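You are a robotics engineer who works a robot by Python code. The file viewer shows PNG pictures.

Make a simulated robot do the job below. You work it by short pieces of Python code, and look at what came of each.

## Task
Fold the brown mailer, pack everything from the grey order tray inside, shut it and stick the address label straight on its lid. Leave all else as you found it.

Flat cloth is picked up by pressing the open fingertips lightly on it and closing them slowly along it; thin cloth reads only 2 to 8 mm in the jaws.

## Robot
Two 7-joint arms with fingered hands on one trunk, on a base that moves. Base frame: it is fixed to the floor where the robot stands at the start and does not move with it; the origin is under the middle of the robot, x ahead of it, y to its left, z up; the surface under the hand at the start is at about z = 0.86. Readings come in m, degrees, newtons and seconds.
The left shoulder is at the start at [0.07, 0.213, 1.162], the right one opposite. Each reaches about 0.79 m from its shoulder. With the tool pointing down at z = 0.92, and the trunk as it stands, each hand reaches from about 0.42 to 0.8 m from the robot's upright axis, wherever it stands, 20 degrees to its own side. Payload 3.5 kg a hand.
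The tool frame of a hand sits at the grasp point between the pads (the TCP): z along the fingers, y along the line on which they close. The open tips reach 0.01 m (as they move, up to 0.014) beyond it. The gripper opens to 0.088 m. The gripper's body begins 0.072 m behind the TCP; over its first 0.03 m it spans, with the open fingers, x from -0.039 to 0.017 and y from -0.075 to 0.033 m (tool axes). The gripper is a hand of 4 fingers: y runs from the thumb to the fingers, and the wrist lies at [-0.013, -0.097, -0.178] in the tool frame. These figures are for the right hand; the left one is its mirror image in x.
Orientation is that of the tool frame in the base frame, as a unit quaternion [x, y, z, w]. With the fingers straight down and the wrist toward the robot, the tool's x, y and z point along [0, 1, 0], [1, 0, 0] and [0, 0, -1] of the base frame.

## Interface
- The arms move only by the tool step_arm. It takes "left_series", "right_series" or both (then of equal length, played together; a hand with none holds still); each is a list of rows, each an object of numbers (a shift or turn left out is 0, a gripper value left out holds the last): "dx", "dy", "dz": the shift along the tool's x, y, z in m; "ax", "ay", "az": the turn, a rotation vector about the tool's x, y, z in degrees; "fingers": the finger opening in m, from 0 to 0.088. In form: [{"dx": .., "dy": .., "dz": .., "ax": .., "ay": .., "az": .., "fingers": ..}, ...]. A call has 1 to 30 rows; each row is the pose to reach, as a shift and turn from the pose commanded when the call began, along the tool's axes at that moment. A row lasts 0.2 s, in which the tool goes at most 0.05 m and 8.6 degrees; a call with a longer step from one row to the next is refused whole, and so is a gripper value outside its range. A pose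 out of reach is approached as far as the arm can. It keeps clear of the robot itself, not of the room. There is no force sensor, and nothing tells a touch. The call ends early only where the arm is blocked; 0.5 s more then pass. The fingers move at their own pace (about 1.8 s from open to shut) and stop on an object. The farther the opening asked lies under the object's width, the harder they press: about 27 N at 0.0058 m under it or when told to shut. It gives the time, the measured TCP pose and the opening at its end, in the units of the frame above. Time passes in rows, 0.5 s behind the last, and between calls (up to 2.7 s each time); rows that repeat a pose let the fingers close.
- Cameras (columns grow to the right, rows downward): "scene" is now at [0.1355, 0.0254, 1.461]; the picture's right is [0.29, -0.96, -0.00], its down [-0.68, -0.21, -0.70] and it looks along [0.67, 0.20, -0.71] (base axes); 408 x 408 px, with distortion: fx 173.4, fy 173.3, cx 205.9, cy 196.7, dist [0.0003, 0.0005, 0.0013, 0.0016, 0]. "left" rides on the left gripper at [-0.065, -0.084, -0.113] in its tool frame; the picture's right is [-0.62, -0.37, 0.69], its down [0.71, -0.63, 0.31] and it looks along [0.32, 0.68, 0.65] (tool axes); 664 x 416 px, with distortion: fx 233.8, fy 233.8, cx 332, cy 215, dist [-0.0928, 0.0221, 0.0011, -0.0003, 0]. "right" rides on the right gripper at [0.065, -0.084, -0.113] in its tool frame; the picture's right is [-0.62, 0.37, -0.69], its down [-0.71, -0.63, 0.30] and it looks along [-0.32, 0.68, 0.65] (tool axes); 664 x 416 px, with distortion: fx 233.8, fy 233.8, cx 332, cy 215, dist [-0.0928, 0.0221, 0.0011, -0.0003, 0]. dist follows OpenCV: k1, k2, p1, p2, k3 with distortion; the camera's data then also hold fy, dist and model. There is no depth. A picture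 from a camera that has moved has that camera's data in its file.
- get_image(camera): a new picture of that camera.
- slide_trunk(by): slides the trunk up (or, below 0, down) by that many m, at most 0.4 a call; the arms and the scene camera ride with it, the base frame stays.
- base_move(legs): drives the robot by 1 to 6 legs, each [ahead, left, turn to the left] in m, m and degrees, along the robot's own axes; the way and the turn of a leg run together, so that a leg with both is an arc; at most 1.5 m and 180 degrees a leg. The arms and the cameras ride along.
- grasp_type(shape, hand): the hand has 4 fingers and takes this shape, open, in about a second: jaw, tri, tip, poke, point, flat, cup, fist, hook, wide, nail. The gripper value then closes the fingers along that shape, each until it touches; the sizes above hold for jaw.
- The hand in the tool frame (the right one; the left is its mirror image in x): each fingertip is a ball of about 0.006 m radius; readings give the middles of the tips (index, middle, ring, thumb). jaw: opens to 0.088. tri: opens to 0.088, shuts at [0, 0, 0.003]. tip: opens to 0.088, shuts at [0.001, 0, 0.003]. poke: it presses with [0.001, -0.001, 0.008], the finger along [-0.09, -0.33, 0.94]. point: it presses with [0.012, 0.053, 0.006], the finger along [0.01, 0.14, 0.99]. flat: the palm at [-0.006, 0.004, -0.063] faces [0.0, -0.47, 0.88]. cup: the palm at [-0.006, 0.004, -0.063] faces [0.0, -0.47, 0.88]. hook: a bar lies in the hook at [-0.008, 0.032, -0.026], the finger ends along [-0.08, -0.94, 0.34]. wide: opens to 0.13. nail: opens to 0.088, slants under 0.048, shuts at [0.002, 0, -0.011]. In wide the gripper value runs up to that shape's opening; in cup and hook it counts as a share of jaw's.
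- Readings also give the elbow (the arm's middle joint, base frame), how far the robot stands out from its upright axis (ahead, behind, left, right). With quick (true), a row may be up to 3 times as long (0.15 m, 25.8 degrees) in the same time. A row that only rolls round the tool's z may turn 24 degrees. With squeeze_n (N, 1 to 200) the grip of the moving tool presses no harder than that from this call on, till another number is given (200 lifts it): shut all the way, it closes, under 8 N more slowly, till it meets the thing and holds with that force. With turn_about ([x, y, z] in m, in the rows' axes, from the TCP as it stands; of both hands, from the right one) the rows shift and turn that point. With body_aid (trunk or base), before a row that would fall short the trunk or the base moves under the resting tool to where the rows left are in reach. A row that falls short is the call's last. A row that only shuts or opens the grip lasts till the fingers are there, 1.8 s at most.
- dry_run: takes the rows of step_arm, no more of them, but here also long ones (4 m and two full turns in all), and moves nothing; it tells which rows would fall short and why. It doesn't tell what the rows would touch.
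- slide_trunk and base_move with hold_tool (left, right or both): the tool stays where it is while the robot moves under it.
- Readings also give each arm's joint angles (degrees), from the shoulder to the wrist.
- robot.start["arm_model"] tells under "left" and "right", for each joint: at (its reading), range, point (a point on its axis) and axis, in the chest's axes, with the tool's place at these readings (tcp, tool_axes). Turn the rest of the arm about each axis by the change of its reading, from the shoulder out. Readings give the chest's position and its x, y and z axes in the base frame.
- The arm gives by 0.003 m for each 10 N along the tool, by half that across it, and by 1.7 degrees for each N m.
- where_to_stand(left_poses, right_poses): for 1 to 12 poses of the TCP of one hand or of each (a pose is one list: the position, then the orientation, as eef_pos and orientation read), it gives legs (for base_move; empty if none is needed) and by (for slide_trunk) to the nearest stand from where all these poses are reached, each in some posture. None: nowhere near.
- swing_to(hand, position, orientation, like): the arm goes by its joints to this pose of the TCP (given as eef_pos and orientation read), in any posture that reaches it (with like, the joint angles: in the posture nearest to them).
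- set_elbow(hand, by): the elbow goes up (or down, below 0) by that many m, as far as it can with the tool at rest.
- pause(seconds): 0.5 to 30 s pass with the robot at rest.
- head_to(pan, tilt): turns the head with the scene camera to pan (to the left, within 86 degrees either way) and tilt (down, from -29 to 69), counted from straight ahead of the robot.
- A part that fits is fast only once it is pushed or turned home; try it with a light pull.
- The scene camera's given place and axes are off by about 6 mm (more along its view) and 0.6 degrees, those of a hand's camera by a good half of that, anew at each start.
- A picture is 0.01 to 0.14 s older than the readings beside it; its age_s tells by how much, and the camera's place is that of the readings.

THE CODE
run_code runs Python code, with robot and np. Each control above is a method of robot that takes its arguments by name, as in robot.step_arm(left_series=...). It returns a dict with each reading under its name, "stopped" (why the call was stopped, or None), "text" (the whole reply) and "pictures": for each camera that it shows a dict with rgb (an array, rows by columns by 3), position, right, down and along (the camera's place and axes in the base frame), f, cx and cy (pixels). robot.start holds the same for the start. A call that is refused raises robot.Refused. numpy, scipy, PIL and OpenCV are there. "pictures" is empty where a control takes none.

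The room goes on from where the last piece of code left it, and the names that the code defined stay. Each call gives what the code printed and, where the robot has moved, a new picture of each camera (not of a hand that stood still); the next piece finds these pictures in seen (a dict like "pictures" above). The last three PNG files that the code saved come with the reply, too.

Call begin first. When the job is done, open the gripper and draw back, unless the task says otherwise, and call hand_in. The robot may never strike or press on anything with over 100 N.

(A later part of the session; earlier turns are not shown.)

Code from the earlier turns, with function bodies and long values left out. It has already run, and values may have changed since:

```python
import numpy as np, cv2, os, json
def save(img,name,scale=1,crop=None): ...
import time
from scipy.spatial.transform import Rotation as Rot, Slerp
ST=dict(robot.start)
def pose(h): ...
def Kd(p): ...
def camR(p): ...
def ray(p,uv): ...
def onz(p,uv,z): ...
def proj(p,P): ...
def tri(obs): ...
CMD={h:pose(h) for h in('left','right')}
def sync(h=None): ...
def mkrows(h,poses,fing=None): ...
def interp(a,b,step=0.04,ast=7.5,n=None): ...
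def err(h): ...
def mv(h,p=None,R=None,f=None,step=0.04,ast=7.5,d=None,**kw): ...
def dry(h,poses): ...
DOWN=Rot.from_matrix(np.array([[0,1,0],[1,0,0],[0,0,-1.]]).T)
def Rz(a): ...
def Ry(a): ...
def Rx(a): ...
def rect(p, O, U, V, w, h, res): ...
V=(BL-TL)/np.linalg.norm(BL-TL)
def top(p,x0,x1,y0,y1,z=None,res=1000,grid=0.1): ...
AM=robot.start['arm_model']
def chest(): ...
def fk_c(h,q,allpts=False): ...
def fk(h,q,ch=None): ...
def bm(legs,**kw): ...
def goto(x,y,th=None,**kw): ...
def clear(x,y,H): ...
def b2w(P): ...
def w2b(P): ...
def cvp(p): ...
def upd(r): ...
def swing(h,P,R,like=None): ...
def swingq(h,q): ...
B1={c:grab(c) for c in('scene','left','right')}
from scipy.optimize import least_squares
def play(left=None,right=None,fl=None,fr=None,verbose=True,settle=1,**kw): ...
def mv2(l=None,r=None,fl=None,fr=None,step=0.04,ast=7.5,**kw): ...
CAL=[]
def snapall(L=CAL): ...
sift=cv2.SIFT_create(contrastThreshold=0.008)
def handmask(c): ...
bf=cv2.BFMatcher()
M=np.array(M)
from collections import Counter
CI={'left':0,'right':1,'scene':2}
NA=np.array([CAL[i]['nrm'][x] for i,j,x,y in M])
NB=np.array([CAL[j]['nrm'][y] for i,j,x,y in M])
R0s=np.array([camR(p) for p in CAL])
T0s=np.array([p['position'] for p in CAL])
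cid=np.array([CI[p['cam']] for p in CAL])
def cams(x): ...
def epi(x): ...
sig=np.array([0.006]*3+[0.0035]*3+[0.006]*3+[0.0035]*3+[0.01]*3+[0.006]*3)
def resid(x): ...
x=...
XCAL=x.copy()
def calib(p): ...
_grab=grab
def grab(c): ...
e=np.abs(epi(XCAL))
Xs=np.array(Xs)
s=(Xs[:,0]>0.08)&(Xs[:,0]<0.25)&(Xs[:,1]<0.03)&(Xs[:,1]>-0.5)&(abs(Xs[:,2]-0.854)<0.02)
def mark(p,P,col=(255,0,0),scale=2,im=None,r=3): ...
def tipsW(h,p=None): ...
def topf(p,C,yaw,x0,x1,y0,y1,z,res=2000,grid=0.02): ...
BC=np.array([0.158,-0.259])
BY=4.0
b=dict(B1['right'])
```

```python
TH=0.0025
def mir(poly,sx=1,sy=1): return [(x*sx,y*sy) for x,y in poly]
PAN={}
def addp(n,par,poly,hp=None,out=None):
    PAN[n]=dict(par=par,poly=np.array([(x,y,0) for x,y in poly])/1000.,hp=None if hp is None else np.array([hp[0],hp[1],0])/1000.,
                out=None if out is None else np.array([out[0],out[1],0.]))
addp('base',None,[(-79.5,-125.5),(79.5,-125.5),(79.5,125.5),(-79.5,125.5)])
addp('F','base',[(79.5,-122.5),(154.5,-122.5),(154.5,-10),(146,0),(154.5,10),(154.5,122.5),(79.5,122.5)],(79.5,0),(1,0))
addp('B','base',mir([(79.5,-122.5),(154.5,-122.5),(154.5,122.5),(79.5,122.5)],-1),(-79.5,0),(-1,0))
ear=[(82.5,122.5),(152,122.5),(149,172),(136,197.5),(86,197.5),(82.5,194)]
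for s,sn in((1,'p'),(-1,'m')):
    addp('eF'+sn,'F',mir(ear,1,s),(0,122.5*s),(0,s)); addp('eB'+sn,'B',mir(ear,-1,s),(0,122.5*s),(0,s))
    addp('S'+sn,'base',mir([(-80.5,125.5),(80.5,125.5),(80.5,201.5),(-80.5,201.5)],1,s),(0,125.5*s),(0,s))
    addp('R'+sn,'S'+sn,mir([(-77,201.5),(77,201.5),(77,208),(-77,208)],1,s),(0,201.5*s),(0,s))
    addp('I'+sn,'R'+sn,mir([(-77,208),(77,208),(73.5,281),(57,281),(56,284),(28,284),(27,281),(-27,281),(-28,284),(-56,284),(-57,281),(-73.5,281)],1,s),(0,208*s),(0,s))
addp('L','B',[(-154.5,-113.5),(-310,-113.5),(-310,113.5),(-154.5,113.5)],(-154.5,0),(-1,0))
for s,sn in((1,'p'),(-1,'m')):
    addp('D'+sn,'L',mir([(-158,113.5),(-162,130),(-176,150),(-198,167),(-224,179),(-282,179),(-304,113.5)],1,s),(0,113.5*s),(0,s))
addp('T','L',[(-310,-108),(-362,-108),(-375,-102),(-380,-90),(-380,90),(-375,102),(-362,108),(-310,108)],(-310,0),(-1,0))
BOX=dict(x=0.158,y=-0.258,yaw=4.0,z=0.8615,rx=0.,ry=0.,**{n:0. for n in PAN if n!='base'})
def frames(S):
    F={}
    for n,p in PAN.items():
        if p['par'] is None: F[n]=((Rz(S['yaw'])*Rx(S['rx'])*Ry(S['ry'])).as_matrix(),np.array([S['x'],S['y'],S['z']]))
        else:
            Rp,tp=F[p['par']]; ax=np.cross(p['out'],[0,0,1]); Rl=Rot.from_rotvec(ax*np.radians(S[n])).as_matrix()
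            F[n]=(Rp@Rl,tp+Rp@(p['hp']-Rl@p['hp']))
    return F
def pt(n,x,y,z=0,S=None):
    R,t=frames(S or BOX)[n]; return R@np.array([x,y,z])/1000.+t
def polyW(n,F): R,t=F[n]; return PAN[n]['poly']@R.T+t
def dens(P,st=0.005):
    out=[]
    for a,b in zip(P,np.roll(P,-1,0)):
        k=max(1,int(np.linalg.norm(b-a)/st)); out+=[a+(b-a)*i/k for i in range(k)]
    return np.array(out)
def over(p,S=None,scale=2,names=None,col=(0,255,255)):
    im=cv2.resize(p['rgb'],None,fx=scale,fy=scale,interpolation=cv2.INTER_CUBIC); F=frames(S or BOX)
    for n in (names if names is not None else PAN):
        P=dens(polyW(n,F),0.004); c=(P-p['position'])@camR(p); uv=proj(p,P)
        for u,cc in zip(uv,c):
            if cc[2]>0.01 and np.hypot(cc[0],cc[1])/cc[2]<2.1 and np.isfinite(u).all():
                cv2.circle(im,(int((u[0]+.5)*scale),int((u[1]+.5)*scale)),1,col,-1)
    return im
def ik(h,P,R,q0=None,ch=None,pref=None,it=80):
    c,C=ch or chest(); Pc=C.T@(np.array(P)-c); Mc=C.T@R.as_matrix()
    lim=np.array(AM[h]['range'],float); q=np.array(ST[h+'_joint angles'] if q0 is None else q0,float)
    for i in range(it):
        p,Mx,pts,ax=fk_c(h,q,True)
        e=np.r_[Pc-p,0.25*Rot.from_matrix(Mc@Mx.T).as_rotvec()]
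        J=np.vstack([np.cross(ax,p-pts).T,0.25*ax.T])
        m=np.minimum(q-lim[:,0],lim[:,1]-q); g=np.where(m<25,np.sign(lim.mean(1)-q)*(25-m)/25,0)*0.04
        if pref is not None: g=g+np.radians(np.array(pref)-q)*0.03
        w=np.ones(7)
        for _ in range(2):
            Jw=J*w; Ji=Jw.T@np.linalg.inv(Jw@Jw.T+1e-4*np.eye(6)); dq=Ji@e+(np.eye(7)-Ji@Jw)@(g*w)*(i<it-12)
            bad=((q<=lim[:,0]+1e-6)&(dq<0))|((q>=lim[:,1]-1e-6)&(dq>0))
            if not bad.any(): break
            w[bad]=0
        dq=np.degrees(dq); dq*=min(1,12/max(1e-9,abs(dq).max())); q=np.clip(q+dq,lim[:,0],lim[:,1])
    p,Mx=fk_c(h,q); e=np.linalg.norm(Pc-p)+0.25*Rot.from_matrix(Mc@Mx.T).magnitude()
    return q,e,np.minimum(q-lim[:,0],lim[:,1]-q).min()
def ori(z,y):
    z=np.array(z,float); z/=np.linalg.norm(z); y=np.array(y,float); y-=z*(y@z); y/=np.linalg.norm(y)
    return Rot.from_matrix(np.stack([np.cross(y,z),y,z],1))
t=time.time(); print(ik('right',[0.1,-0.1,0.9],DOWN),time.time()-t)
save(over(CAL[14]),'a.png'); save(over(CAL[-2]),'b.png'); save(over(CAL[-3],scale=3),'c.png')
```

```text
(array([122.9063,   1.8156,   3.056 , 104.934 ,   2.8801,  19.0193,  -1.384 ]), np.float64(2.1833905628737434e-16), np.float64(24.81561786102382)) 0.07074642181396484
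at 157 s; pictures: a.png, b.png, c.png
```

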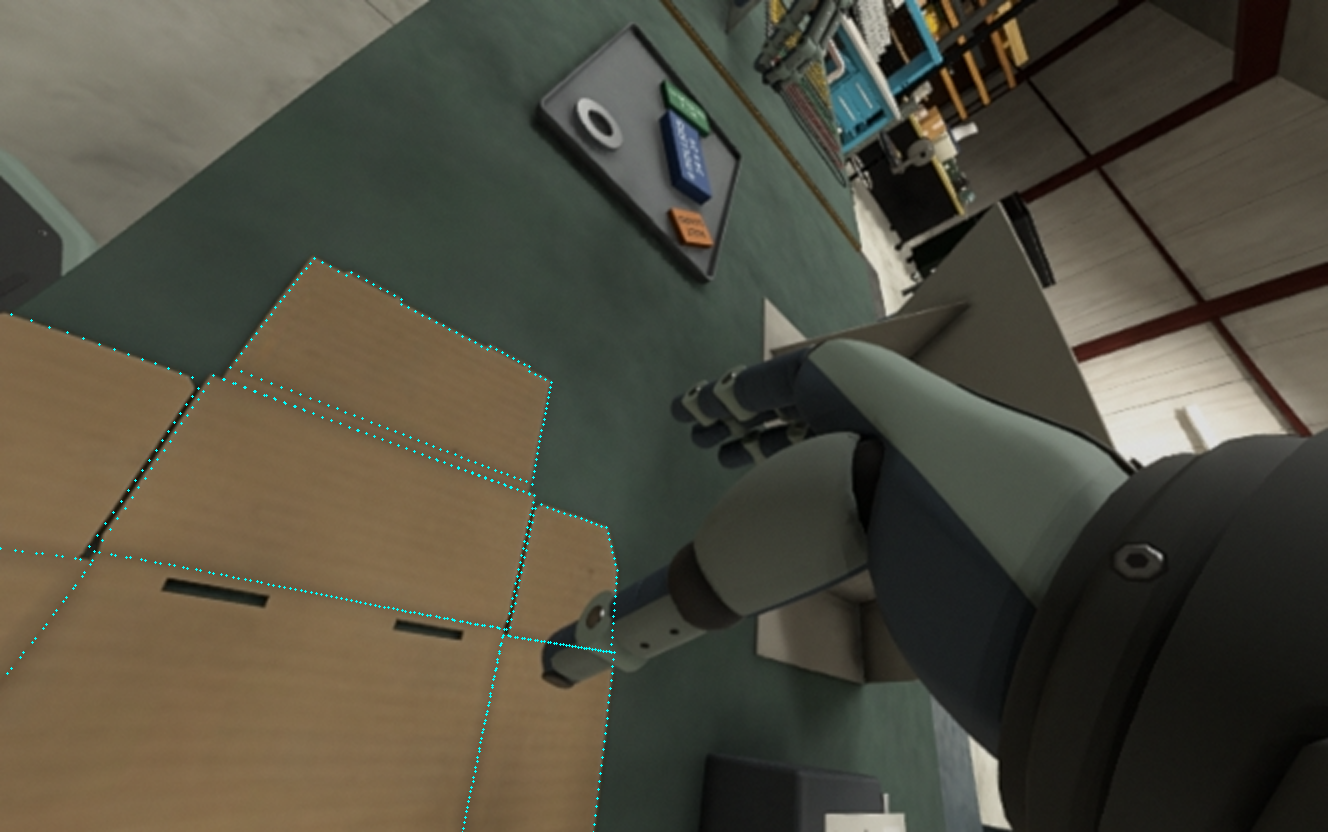

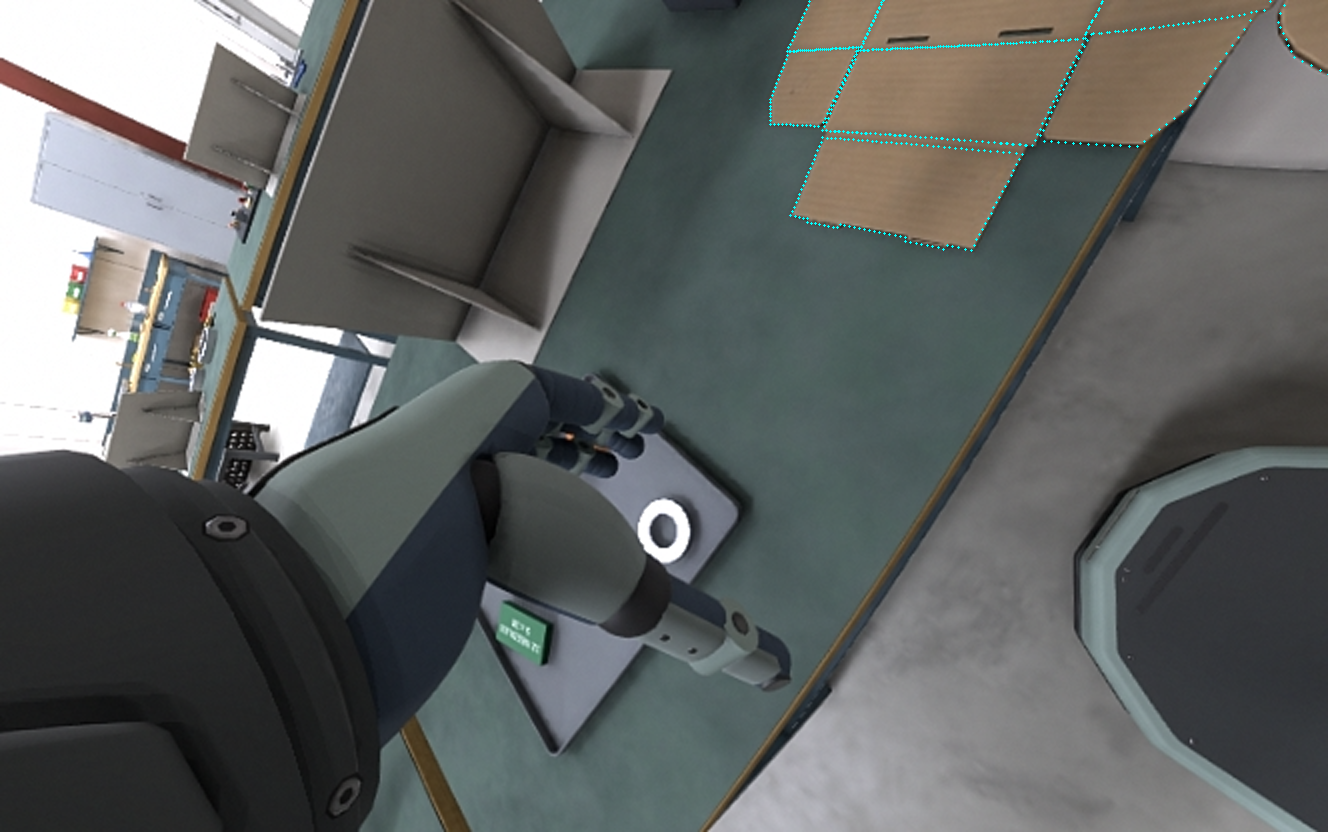

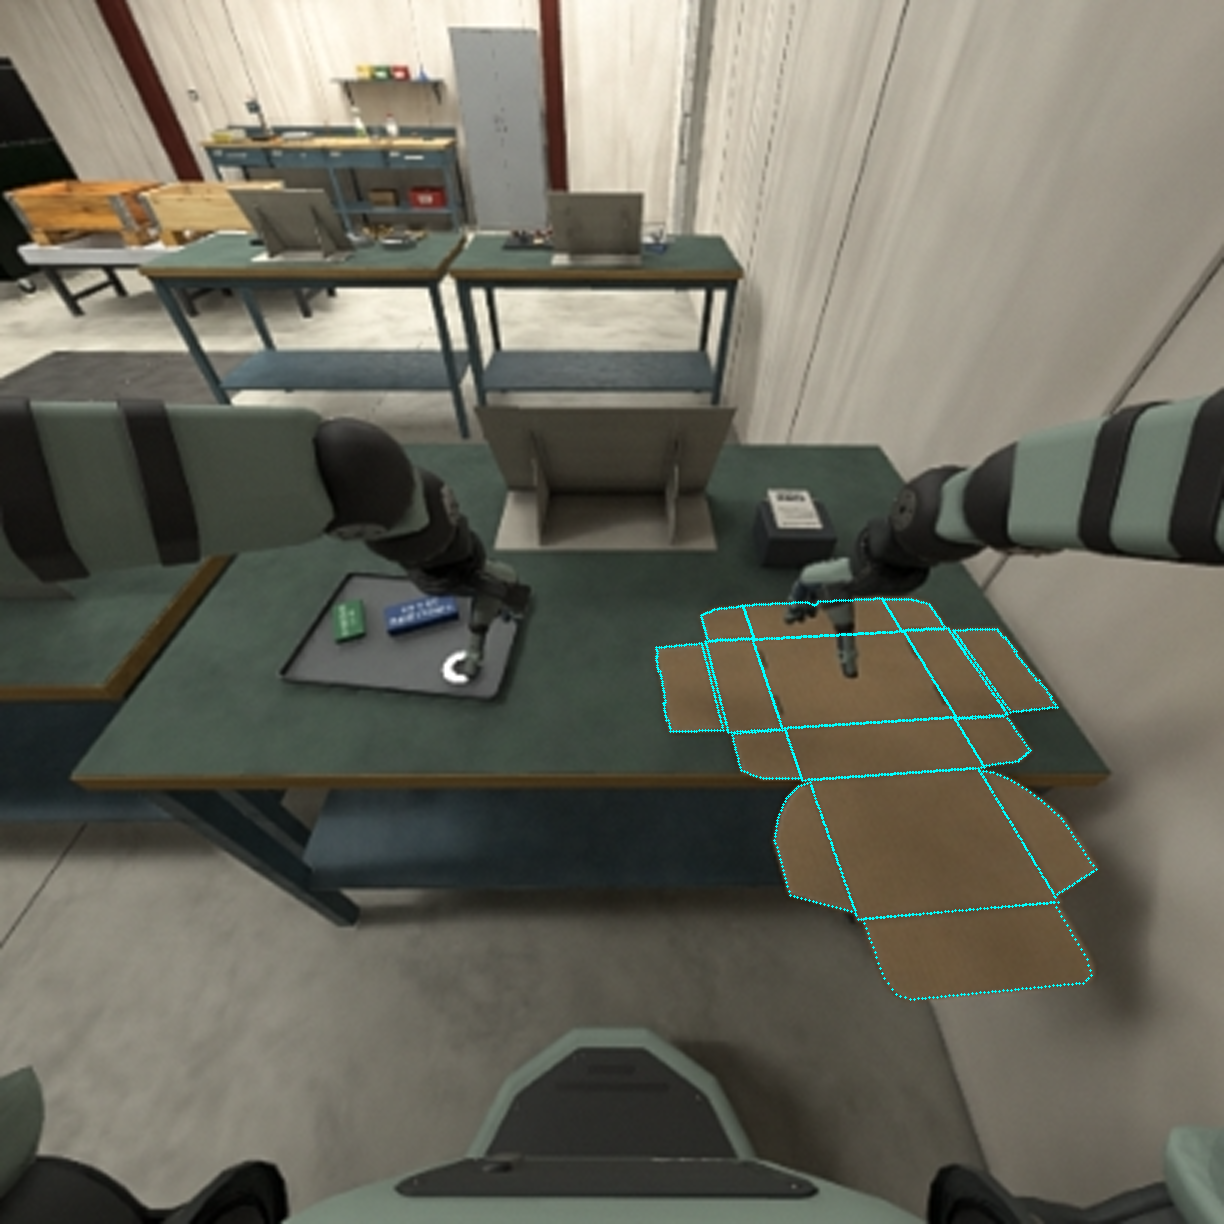

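```python
def camtool(h):
    p=[c for c in CAL if c['cam']==h][-1]; P,R=p['poses'][h]
    return R.inv().apply(p['position']-P), R.inv().as_matrix()@camR(p)
CT={h:camtool(h) for h in('left','right')}
def lookposes(h,cpos,tgt,px):
    tc,Rc=CT[h]; p=[c for c in CAL if c['cam']==h][-1]; v=Rc@(ray(p,[px])[0]@camR(p))
    d=np.array(tgt,float)-cpos; d/=np.linalg.norm(d); R0=Rot.align_vectors([d],[v])[0]; out=[]
    for a in range(0,360,15):
        R=Rot.from_rotvec(d*np.radians(a))*R0; P=np.array(cpos)-R.apply(tc)
        out.append((np.degrees((CMD[h][1].inv()*R).magnitude()),P,R))
    return sorted(out,key=lambda x:x[0])
sync()
for a,P,R in lookposes('left',np.array([0.05,0.13,1.06]),[0.05,-0.08,1.05],(470,140))[:8]:
    q,e,m=ik('left',P,R); print(round(a),P,R.as_matrix()[:,2],q.round(),round(e,4),round(m))
```

```text
69 [0.1032 0.011  0.9689] [-0.403  -0.7738 -0.4887] [ 79.  19.  66.  65. -14. -32. -37.] 0.0 42
70 [0.1235 0.0102 0.9856] [-0.2724 -0.7696 -0.5775] [ 81.  19.  65.  63. -18. -31. -47.] 0.0 42
70 [0.0793 0.0115 0.9581] [-0.506  -0.7795 -0.3691] [ 78.  21.  67.  68.  -9. -33. -26.] 0.0 44
74 [0.1387 0.0092 1.0069] [-0.1233 -0.7671 -0.6295] [ 83.  18.  63.  63. -23. -29. -57.] 0.0 41
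75 [0.0534 0.0117 0.9538] [-0.5746 -0.7863 -0.227 ] [ 77.  23.  69.  72.  -5. -34. -16.] 0.0 46
80 [0.1479 0.008  1.0315] [ 0.0342 -0.7666 -0.6412] [ 85.  18.  62.  64. -28. -27. -68.] 0.0 41
81 [0.0273 0.0116 0.9563] [-0.6041 -0.7937 -0.072 ] [ 76.  25.  71.  77.  -1. -34.  -5.] 0.0 48
88 [0.1505 0.0068 1.0575] [ 0.1894 -0.768  -0.6119] [ 88.  19.  60.  67. -33. -24. -79.] 0.0 42
at 157 s; pictures: none, as the robot has not moved
```

```python
def shape(h,s):
    r=upd(robot.grasp_type(shape=s,hand=h)); return r
def grip(h,f,**kw):
    return play(**{h:[CMD[h]],'f'+h[0]:f},settle=kw.pop('settle',1),**kw)
a,P,R=lookposes('left',np.array([0.05,0.13,1.06]),[0.05,-0.08,1.05],(470,140))[0]
mv2((P,R),([0.07,-0.12,1.0],DOWN),settle=2)
def side(p,h='right',res=2500):
    P,R=p['poses'][h]; O=P+R.apply([0,0.11,-0.2])
    im=rect(p,O,R.apply([0,-1,0]),R.apply([0,0,1]),0.24,0.23,res).copy()
    for y in np.arange(-0.12,0.11,0.02):
        for z in np.arange(-0.18,0.03,0.02):
            cv2.drawMarker(im,(int((0.11-y)*res),int((z+0.2)*res)),(255,0,0) if abs(y)+abs(z)<1e-6 else (255,255,0),cv2.MARKER_CROSS,9 if abs(y)+abs(z)<1e-6 else 3,1)
    return im
SH={};ims=[]
for s,f in [('jaw',0.088),('jaw',0.0),('nail',0.04),('nail',0.015),('flat',None),('point',None),('poke',None),('hook',None),('wide',None)]:
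    if ST['right_shape']!=s: shape('right',s)
    if f is not None: grip('right',f,verbose=False)
    p=grab('left'); SH[(s,f)]=p; im=side(p,res=2000); cv2.putText(im,f'{s} {f}',(5,15),0,0.6,(255,255,255),2); ims.append(im)
    print(s,f,ST['right_gripper_width'],ST['right_fingertips'])
save(np.vstack([np.hstack(ims[i:i+3]) for i in(0,3,6)]),'a.png')
```

```text
left at [0.1041 0.0136 0.9695] err [0.0009 0.0026 0.0006] 0.3 w 0.0878 q [ 80  20  66  65 -14 -32 -37] t 160.3
right at [ 0.0722 -0.1173  1.0028] err [0.0022 0.0027 0.0028] 0.1 w 0.088 q [144   3  -1 118   0  11  -3] t 160.3
jaw 0.088 0.088 [[0.0052, 0.0493, 0.0016], [-0.0098, 0.0504, 0.0028], [-0.0228, 0.0507, -0.0012], [-0.0001, -0.0504, 0.0014]]
jaw 0.0 0.0003 [[0.0057, -0.0022, 0.0026], [-0.0104, 0.0007, 0.003], [-0.0228, 0.0024, 0.0], [-0.0021, 0.0014, 0.0001]]
nail 0.04 0.0395 [[0.0015, 0.0259, -0.0106], [-0.0087, -0.0027, -0.0395], [-0.0207, -0.0065, -0.048], [-0.0002, -0.0246, -0.0114]]
nail 0.015 0.0145 [[0.0022, 0.0137, -0.0112], [-0.0068, -0.0033, -0.0399], [-0.0209, -0.0058, -0.046], [0.0014, -0.0143, -0.0122]]
flat None 0.0809 [[0.0081, 0.0795, -0.018], [-0.0082, 0.0869, -0.0139], [-0.0271, 0.0772, -0.0151], [0.0402, 0.0441, -0.0387]]
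point None 0.0001 [[0.0121, 0.055, -0.0017], [-0.0081, -0.0058, -0.0445], [-0.0211, -0.0079, -0.0497], [0.0153, 0.0284, -0.0231]]
poke None 0.0001 [[0.0009, 0.0032, 0.0028], [-0.008, -0.0031, -0.0348], [-0.0207, -0.0049, -0.0419], [0.0107, 0.0012, -0.0313]]
hook None 0.04 [[0.0062, 0.0289, -0.0123], [-0.0091, 0.0322, -0.0082], [-0.024, 0.0278, -0.0115], [0.0419, 0.0418, -0.0358]]
wide None 0.1087 [[0.0051, 0.07, -0.0126], [-0.0094, 0.0683, -0.0105], [-0.0234, 0.0669, -0.0116], [0.0061, -0.0662, -0.0089]]
at 175 s; pictures: scene, right, left, a.png
```

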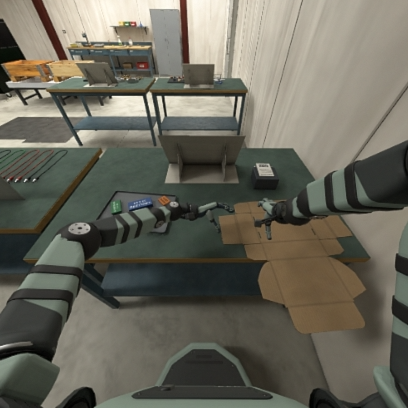

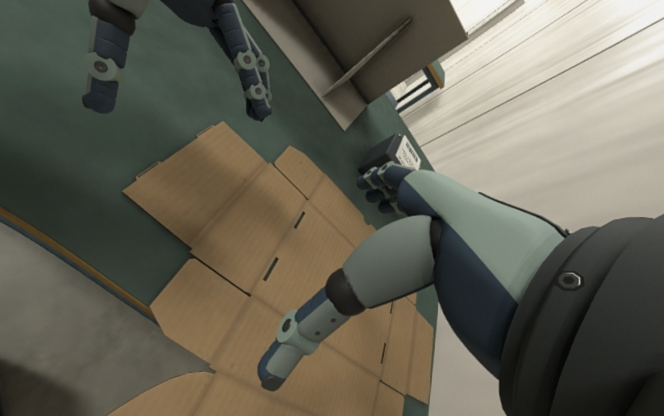

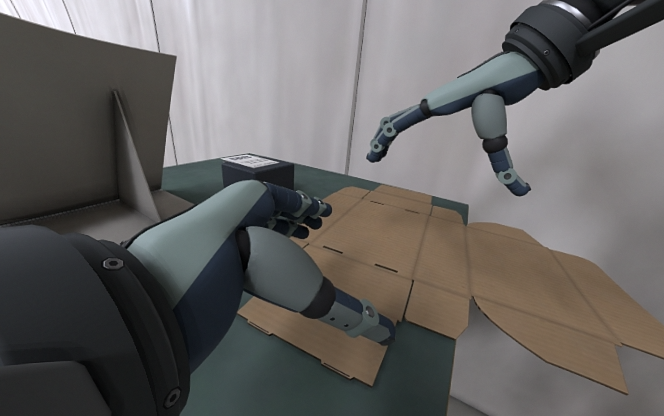

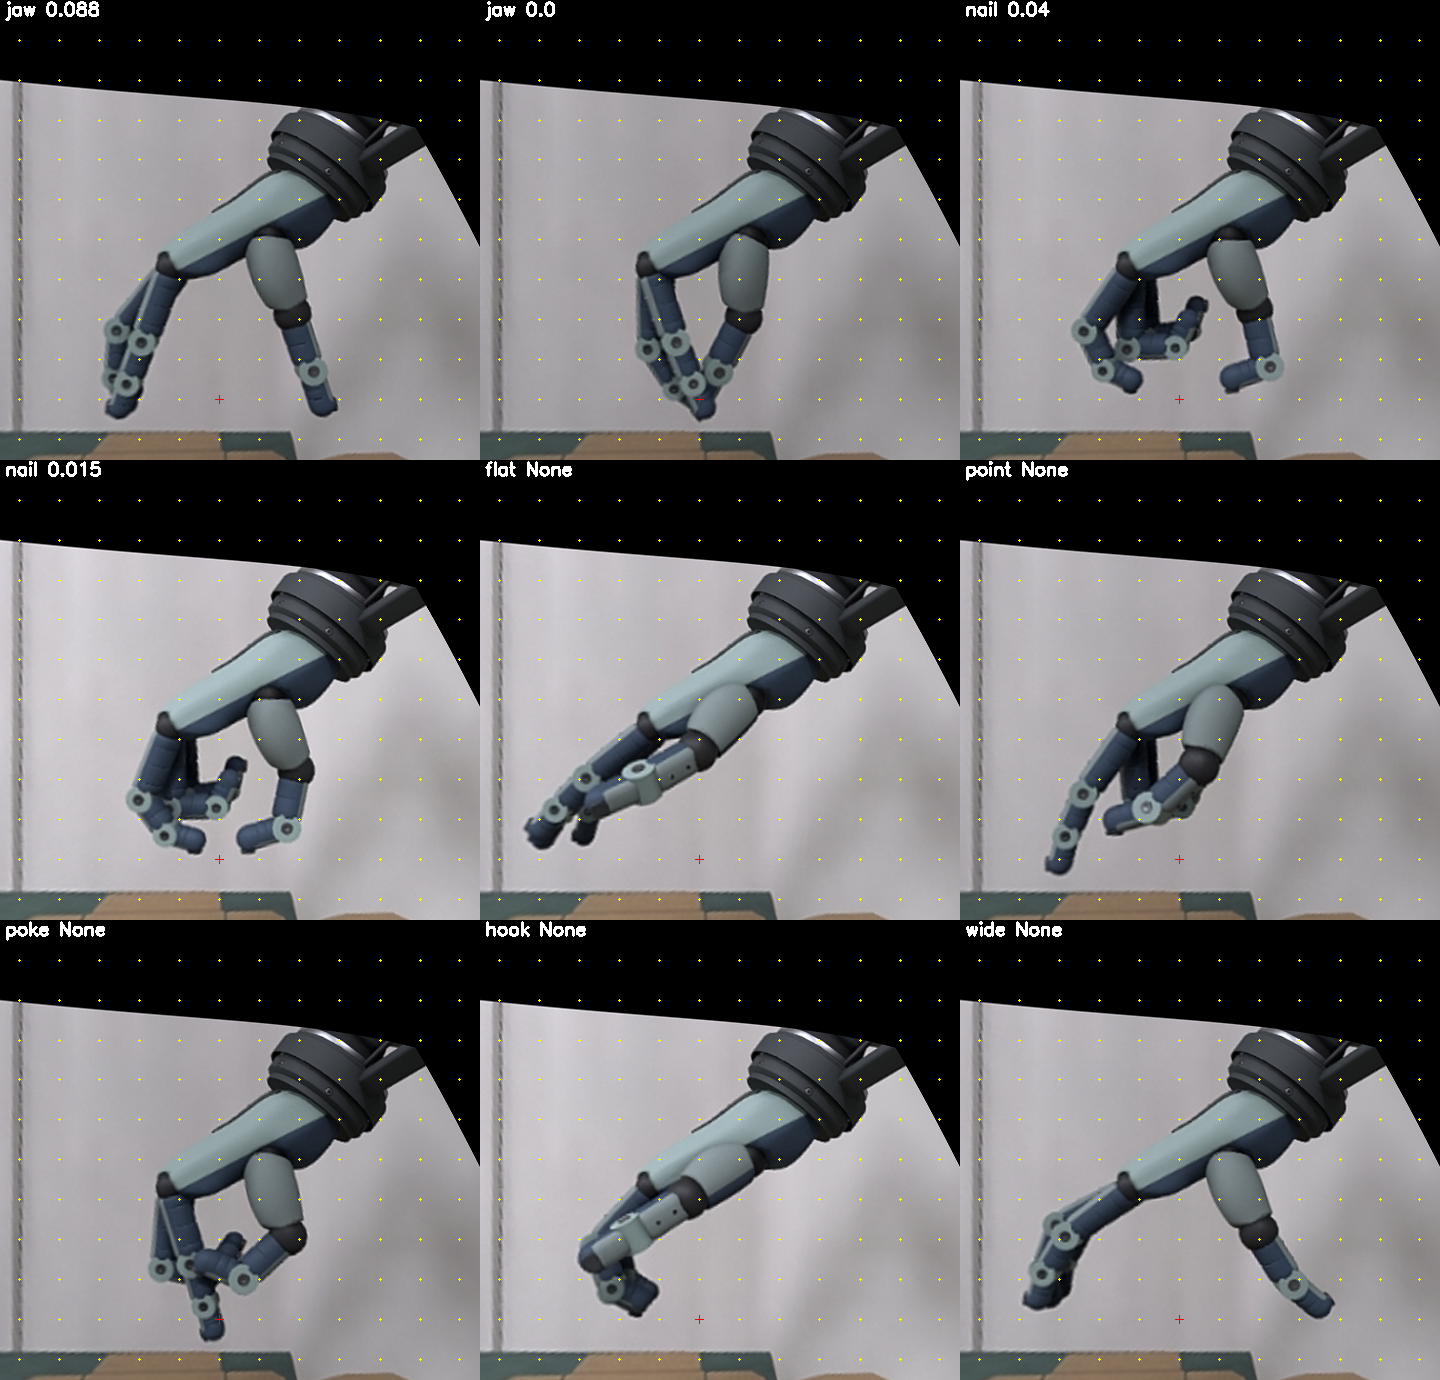

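```python
shape('right','jaw'); grip('right',0.088,verbose=False)
mv2(([0.08,0.25,1.05],DOWN),([0.15,-0.25,0.93],Rz(4)*DOWN),settle=2); sync()
mv('right',[0.15,-0.25,0.880],Rz(4)*DOWN,settle=3); sync('right')
def probe(h,d,n,stop=0.0015,**kw):
    d=np.array(d,float); u=d/np.linalg.norm(d); e0=err(h)[0]@u
    for i in range(n):
        mv(h,d=d,verbose=False,settle=1,**kw); e=-(err(h)[0]@u-e0)
        print('  cmd',CMD[h][0],'meas',pose(h)[0],'lag %.4f'%e, 'tipz',tipsW(h)[:,2], 'ang %.1f'%err(h)[1])
        if e>stop: return True
    return False
probe('right',[0,0,-0.002],10,stop=0.002)
print(ST['right_fingertips'])
```

```text
left at [0.0831 0.2491 1.0492] err [ 0.0031 -0.0009 -0.0008] 0.2 w 0.0878 q [132  30  50 113  53  10 -12] t 179.9
right at [ 0.1536 -0.2481  0.9321] err [0.0036 0.0019 0.0021] 0.4 w 0.0799 q [122  19 -10  86 -14   0 -22] t 179.9
right at [ 0.1489 -0.2506  0.8803] err [-0.0011 -0.0006  0.0003] 0.3 w 0.0799 q [114  20  -9  82 -16   3 -22] t 181.1
  cmd [ 0.1489 -0.2506  0.8783] meas [ 0.1499 -0.2512  0.8779] lag -0.0004 tipz [0.8753 0.874  0.8771 0.8771] ang 0.0
  cmd [ 0.1489 -0.2506  0.8763] meas [ 0.1479 -0.2499  0.8777] lag 0.0014 tipz [0.8751 0.8738 0.8769 0.8769] ang 0.0
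  cmd [ 0.1489 -0.2506  0.8743] meas [ 0.1472 -0.2505  0.8742] lag -0.0001 tipz [0.8716 0.8703 0.8734 0.8734] ang 0.0
  cmd [ 0.1489 -0.2506  0.8723] meas [ 0.148  -0.249   0.8732] lag 0.0009 tipz [0.8706 0.8693 0.8724 0.8724] ang 0.0
  cmd [ 0.1489 -0.2506  0.8703] meas [ 0.1493 -0.2504  0.8731] lag 0.0028 tipz [0.8709 0.8696 0.8727 0.8719] ang 0.5
[[0.0039, 0.0498, 0.0024], [-0.0089, 0.0499, 0.0037], [-0.0228, 0.0507, 0.0005], [0.0006, -0.0506, 0.001]]
at 185 s; pictures: scene, right, left
```

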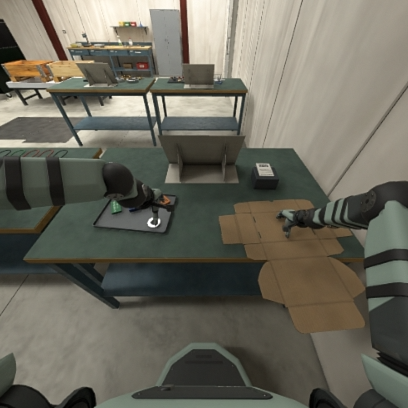

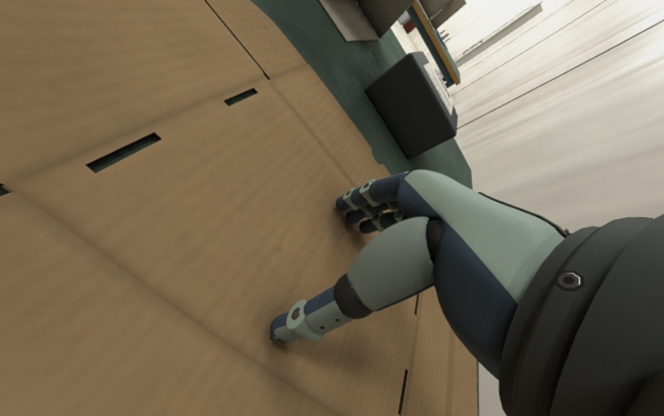

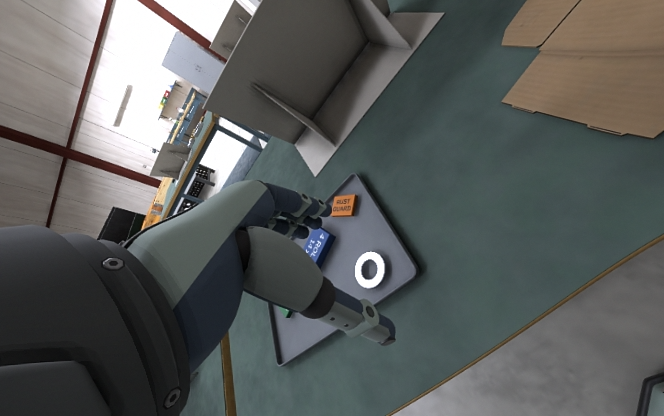

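```python
def carry(h,S0,x,y,yaw):
    P,R=CMD[h]; dR=Rz(yaw-S0['yaw']); c0=np.array([S0['x'],S0['y'],0]); return np.array([x,y,0])+dR.apply(P-c0), dR*R
mv('right',R=Ry(-1.2)*CMD['right'][1],d=[0,0,-0.001])
print(tipsW('right'))
P,R=carry('right',BOX,0.155,-0.06,0)
mv('right',P,R,step=0.012,settle=2)
BOX.update(x=0.155,y=-0.06,yaw=0)
def look(cs=('scene','left','right'),S=None,names=None,scale=2):
    global V
    V={c:grab(c) for c in cs}
    for c,f in zip(cs,'abc'):
        im=over(V[c],S,3 if c=='scene' else scale,names)
        save(im[250:1000] if c=='scene' else im,f+'.png')
look(('scene','left'))
```

```text
right at [ 0.1489 -0.2496  0.8708] err [0.     0.001  0.0015] 0.7 w 0.0798 q [112  20  -8  82 -16   6 -23] t 187.5
[[ 0.1984 -0.2423  0.8697]
 [ 0.1994 -0.255   0.8685]
 [ 0.201  -0.2689  0.8717]
 [ 0.0984 -0.2524  0.8685]]
right at [ 0.1476 -0.0526  0.8713] err [ 0.0011 -0.0006  0.002 ] 0.6 w 0.0762 q [114  -2  10  90  10  15   2] t 191.5
at 192 s; pictures: scene, right, a.png, b.png
```

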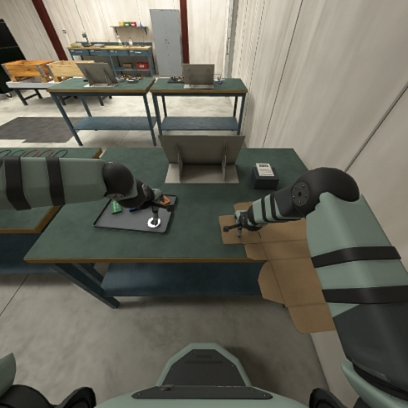

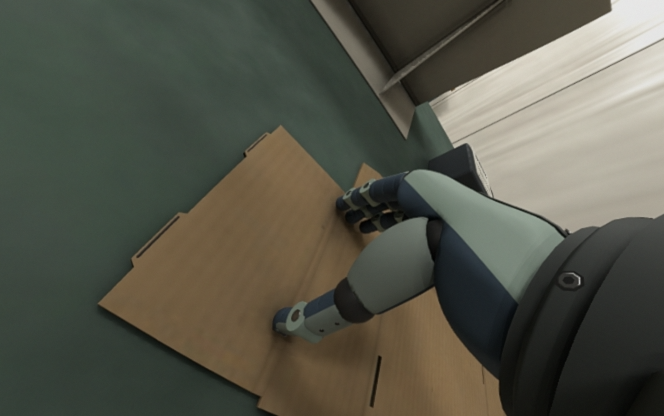

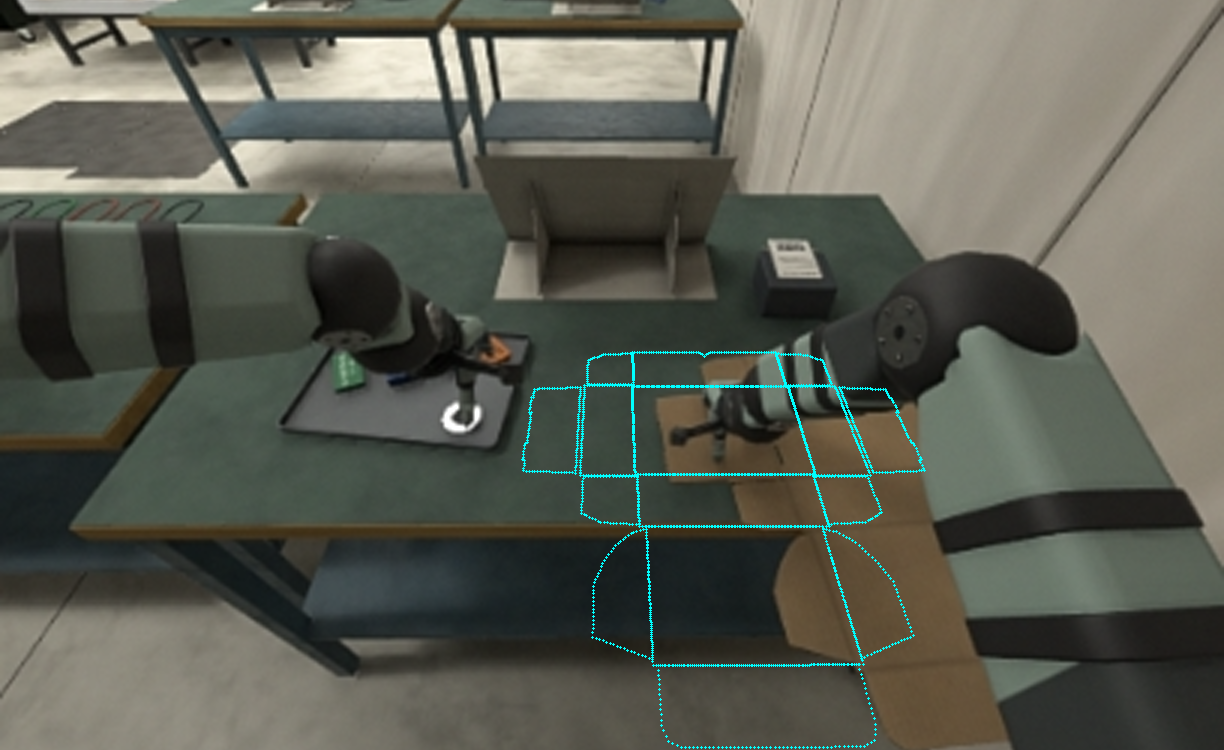

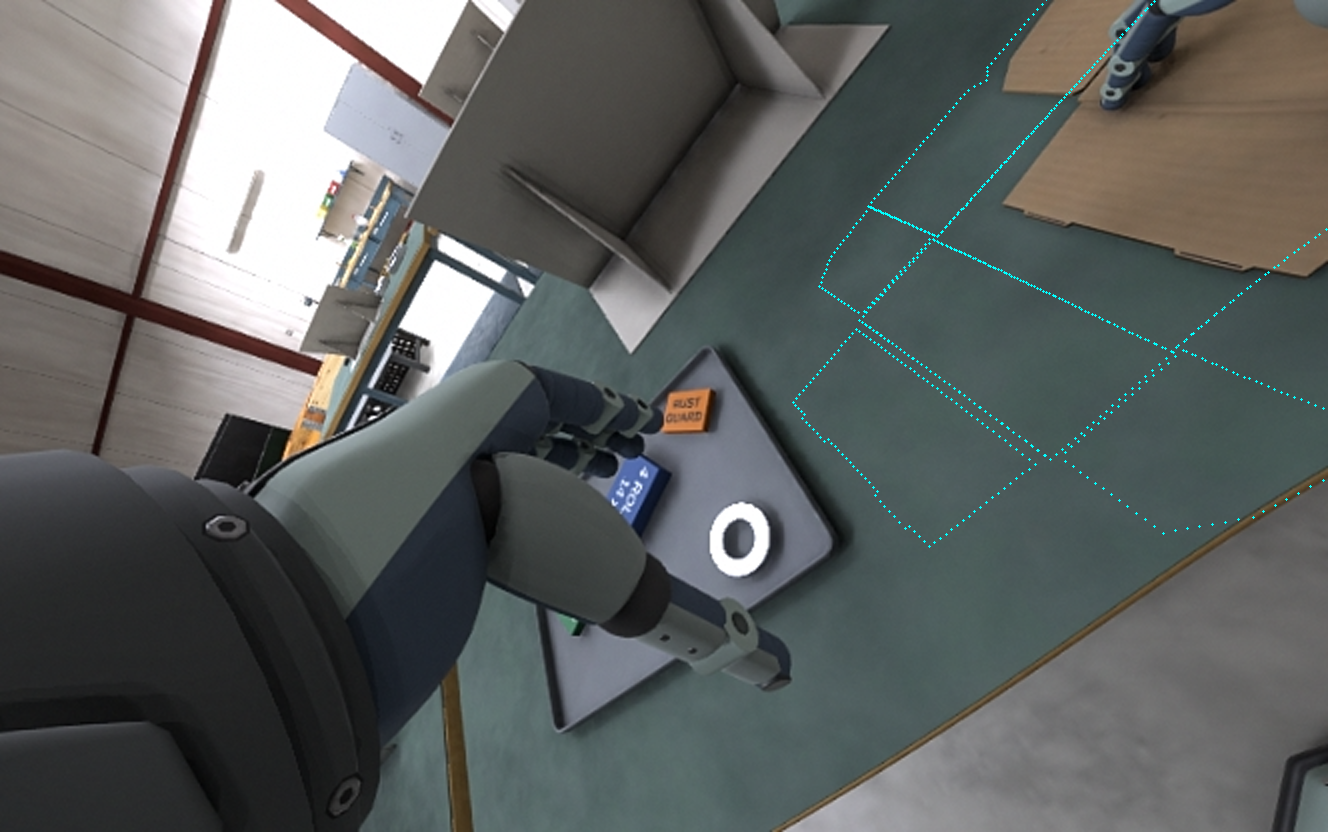

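```python
mv('right',d=[0,0,0.03]); sync(); mv('right',[0.12,-0.17,0.99],DOWN,settle=2); sync()
from scipy import ndimage as ndi
def handcaps(h,P,R,tips):
    s=1 if h=='right' else -1; C=[]
    def a(p,q,r): C.append((P+R.apply(np.array(p)),P+R.apply(np.array(q)),r))
    for x,t in zip((0.006,-0.009,-0.024),tips[:3]):
        k=np.array([s*x,0.025,-0.068]); t=np.array(t); L=np.linalg.norm(t-k); u=(t-k)/L; n=np.array([0,u[2],-u[1]])
        m=(k+t)/2+n*np.sqrt(max(0,0.039**2-(L/2)**2))*0.9
        a(k,m,0.008);a(m,t,0.007);a([s*x,0.02,-0.07],[s*x,-0.045,-0.102],0.012)
    t=np.array(tips[3]); k=np.array([s*0.004,-0.022,-0.078]); L=np.linalg.norm(t-k); u=(t-k)/L; n=np.array([0,-u[2],u[1]])
    m=(k+t)/2+n*np.sqrt(max(0,0.0445**2-(L/2)**2)); a(k,m,0.013); a(m,t,0.008)
    a([-s*0.013,-0.062,-0.128],[-s*0.013,-0.097,-0.178],0.033)
    a([s*0.065,-0.086,-0.116],[s*0.07,-0.095,-0.125],0.018); a([s*0.065,-0.09,-0.125],[0,-0.085,-0.15],0.008)
    return C
def robcaps():
    C={}
    for h in('left','right'):
        P,R=pose(h); C[h]=handcaps(h,P,R,ST[h+'_fingertips']); pts=fk(h,ST[h+'_joint angles'])[2]
        C[h+'arm']=[(pts[1],pts[3],0.06),(pts[3],pts[4],0.052),(pts[4],pts[6],0.043)]
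    return C
_grab2=grab
def grab(c):
    p=_grab2(c); p['caps']=robcaps(); return p
def pixrays(p):
    key=p['cam']
    if key not in PR:
        H,Wd=p['rgb'].shape[:2]; uv=np.stack(np.meshgrid(np.arange(Wd),np.arange(H)),-1).reshape(-1,2); PR[key]=(ray(p,uv)@camR(p)).reshape(H,Wd,3)
    return PR[key]@camR(p).T
PR={}
def robdepth(p,pad=0.004):
    v=pixrays(p)[::2,::2]; o=p['position']; D=np.full(v.shape[:2],9.)
    for k,L in p['caps'].items():
        for i,(a,b,r) in enumerate(L):
            if k==p['cam'] and i>=len(L)-2: continue
            d=b-a; w=a-o; vd=v@d; vw=v@w; dd=d@d
            t=np.clip((vd*vw-d@w)/np.maximum(dd-vd**2,1e-9),0,1); q=w+t[...,None]*d; s=(q*v).sum(-1)
            hit=((q**2).sum(-1)-s**2<(r+pad)**2)&(s>0); D=np.where(hit,np.minimum(D,s),D)
    return cv2.resize(D,p['rgb'].shape[1::-1],interpolation=cv2.INTER_NEAREST)
def prep(p):
    if 'sdf' in p: return
    f=cv2.resize(p['rgb'].astype(np.float32),None,fx=2,fy=2,interpolation=cv2.INTER_LINEAR); f=cv2.GaussianBlur(f,(0,0),1.0)
    m=(f[...,0]-f[...,1]-0.04*f.sum(-1)>0)&(f[...,0]>20)&(f[...,1]>f[...,2])
    m=ndi.binary_opening(m,iterations=1); p['mask']=m
    p['sdf']=(np.where(m,-(ndi.distance_transform_edt(m)-.5),ndi.distance_transform_edt(~m)-.5)/2).astype(np.float32)
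    p['rd']=robdepth(p)
def inview(p,P):
    c=(P-p['position'])@camR(p); uv=proj(p,P); H,Wd=p['rgb'].shape[:2]
    with np.errstate(invalid='ignore'):
        return uv,(c[:,2]>0.01)&(np.hypot(c[:,0],c[:,1])<2.1*c[:,2])&(uv[:,0]>2)&(uv[:,0]<Wd-3)&(uv[:,1]>2)&(uv[:,1]<H-3)
def rayhit(o,v,F,skip=None):
    # nearest panel hit distance for rays
    best=np.full(len(v),9.)
    for n in PAN:
        if n==skip: continue
        R,t=F[n]; ol=R.T@(o-t); vl=v@R
        with np.errstate(divide='ignore',invalid='ignore'): s=-ol[2]/vl[:,2]
        xy=ol[:2]+s[:,None]*vl[:,:2]; poly=PAN[n]['poly'][:,:2]; ins=np.zeros(len(v),bool)
        for a,b in zip(poly,np.roll(poly,-1,0)):
            if a[1]!=b[1]: ins^=((a[1]>xy[:,1])!=(b[1]>xy[:,1]))&(xy[:,0]<(b[0]-a[0])*(xy[:,1]-a[1])/(b[1]-a[1])+a[0])
        best=np.where(ins&(s>0)&(s<best),s,best)
    return best
EDG={}
for n,p in PAN.items():
    P=p['poly']; area=np.cross(P,np.roll(P,-1,0))[:,2].sum(); pts=[];nr=[]
    for a,b in zip(P,np.roll(P,-1,0)):
        k=max(1,int(np.linalg.norm(b-a)/0.005)); d=(b-a)/np.linalg.norm(b-a)
        pts+=[a+(b-a)*(i+.5)/k for i in range(k)]; nr+=[np.array([d[1],-d[0],0])*np.sign(area)]*k
    EDG[n]=(np.array(pts),np.array(nr))
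def fit(views,keys,S=None,scales=(12,5,2,1),quiet=False):
    S=dict(S or BOX); views=list(views.values()) if isinstance(views,dict) else views
    for p in views: prep(p)
    sg=np.array([0.02 if k in'xyz' else 15. for k in keys]); x0=np.array([S[k] for k in keys])
    for fs in scales:
        F=frames(S); sel=[]
        for p in views:
            for n,(E,N) in EDG.items():
                R,t=F[n]; P=E@R.T+t; uv,ok=inview(p,P); Q=(E+0.005*N)@R.T+t-p['position']; dist=np.linalg.norm(Q,axis=1)
                ok&=rayhit(p['position'],Q/dist[:,None],F)>8
                if ok.any():
                    i=np.where(ok)[0]; u=uv[i].round().astype(int); i=i[p['rd'][u[:,1],u[:,0]]>dist[i]+0.02]
                    if len(i): sel.append((p,n,E[i]))
        def res(x):
            T=dict(S); T.update(zip(keys,x)); F=frames(T); out=[]
            for p in views:
                L=[E@F[n][0].T+F[n][1] for q,n,E in sel if q is p]
                if L:
                    uv=np.nan_to_num(proj(p,np.vstack(L))); out.append(ndi.map_coordinates(p['sdf'],[(uv[:,1]+.5)*2-.5,(uv[:,0]+.5)*2-.5],order=1,mode='nearest'))
            return np.r_[np.concatenate(out),(x-x0)/sg*0.5]
        x=np.array([S[k] for k in keys]); stp=sg*0.01
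        def jac(x):
            r0=res(x); return np.stack([(res(x+np.eye(len(x))[i]*stp[i])-r0)/stp[i] for i in range(len(x))],1)
        o=least_squares(res,x,jac=jac,loss='cauchy',f_scale=fs,x_scale=sg,max_nfev=12); S.update(zip(keys,map(float,o.x)))
    if not quiet: print('fit',{k:round(S[k],4 if k in 'xyz' else 1) for k in keys},'med',round(float(np.median(abs(o.fun))),2),'n',len(o.fun))
    return S
def show(cs=('scene','left','right'),S=None,names=None,scale=2):
    for c,f in zip(cs,'abc'):
        im=over(V[c],S,3 if c=='scene' else scale,names)
        save(im[250:1000] if c=='scene' else im,f+'.png')
def snap():
    global V
    V={c:grab(c) for c in('scene','left','right')}; return V
snap(); BOX.update(x=0.158,y=-0.258,yaw=4.0); t=time.time()
BOX=fit(V,['x','y','yaw']); print(time.time()-t)
im=over(V['right']); im[cv2.resize((V['right']['rd']<8).astype(np.uint8),None,fx=2,fy=2)>0]//=2; save(im,'a.png',0.7)
```

```text
right at [ 0.1452 -0.0501  0.8994] err [-0.0012  0.0018  0.0001] 0.4 w 0.0805 q [119  -2  10  94  11  13   2] t 195.3
right at [ 0.1208 -0.1722  0.9878] err [ 0.0008 -0.0022 -0.0022] 0.3 w 0.0805 q [136  13  -2 104   0   5 -13] t 196.9
fit {'x': 0.1567, 'y': -0.259, 'yaw': 3.9} med 0.41 n 583
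2.953307628631592
at 197 s; pictures: scene, right, a.png
```

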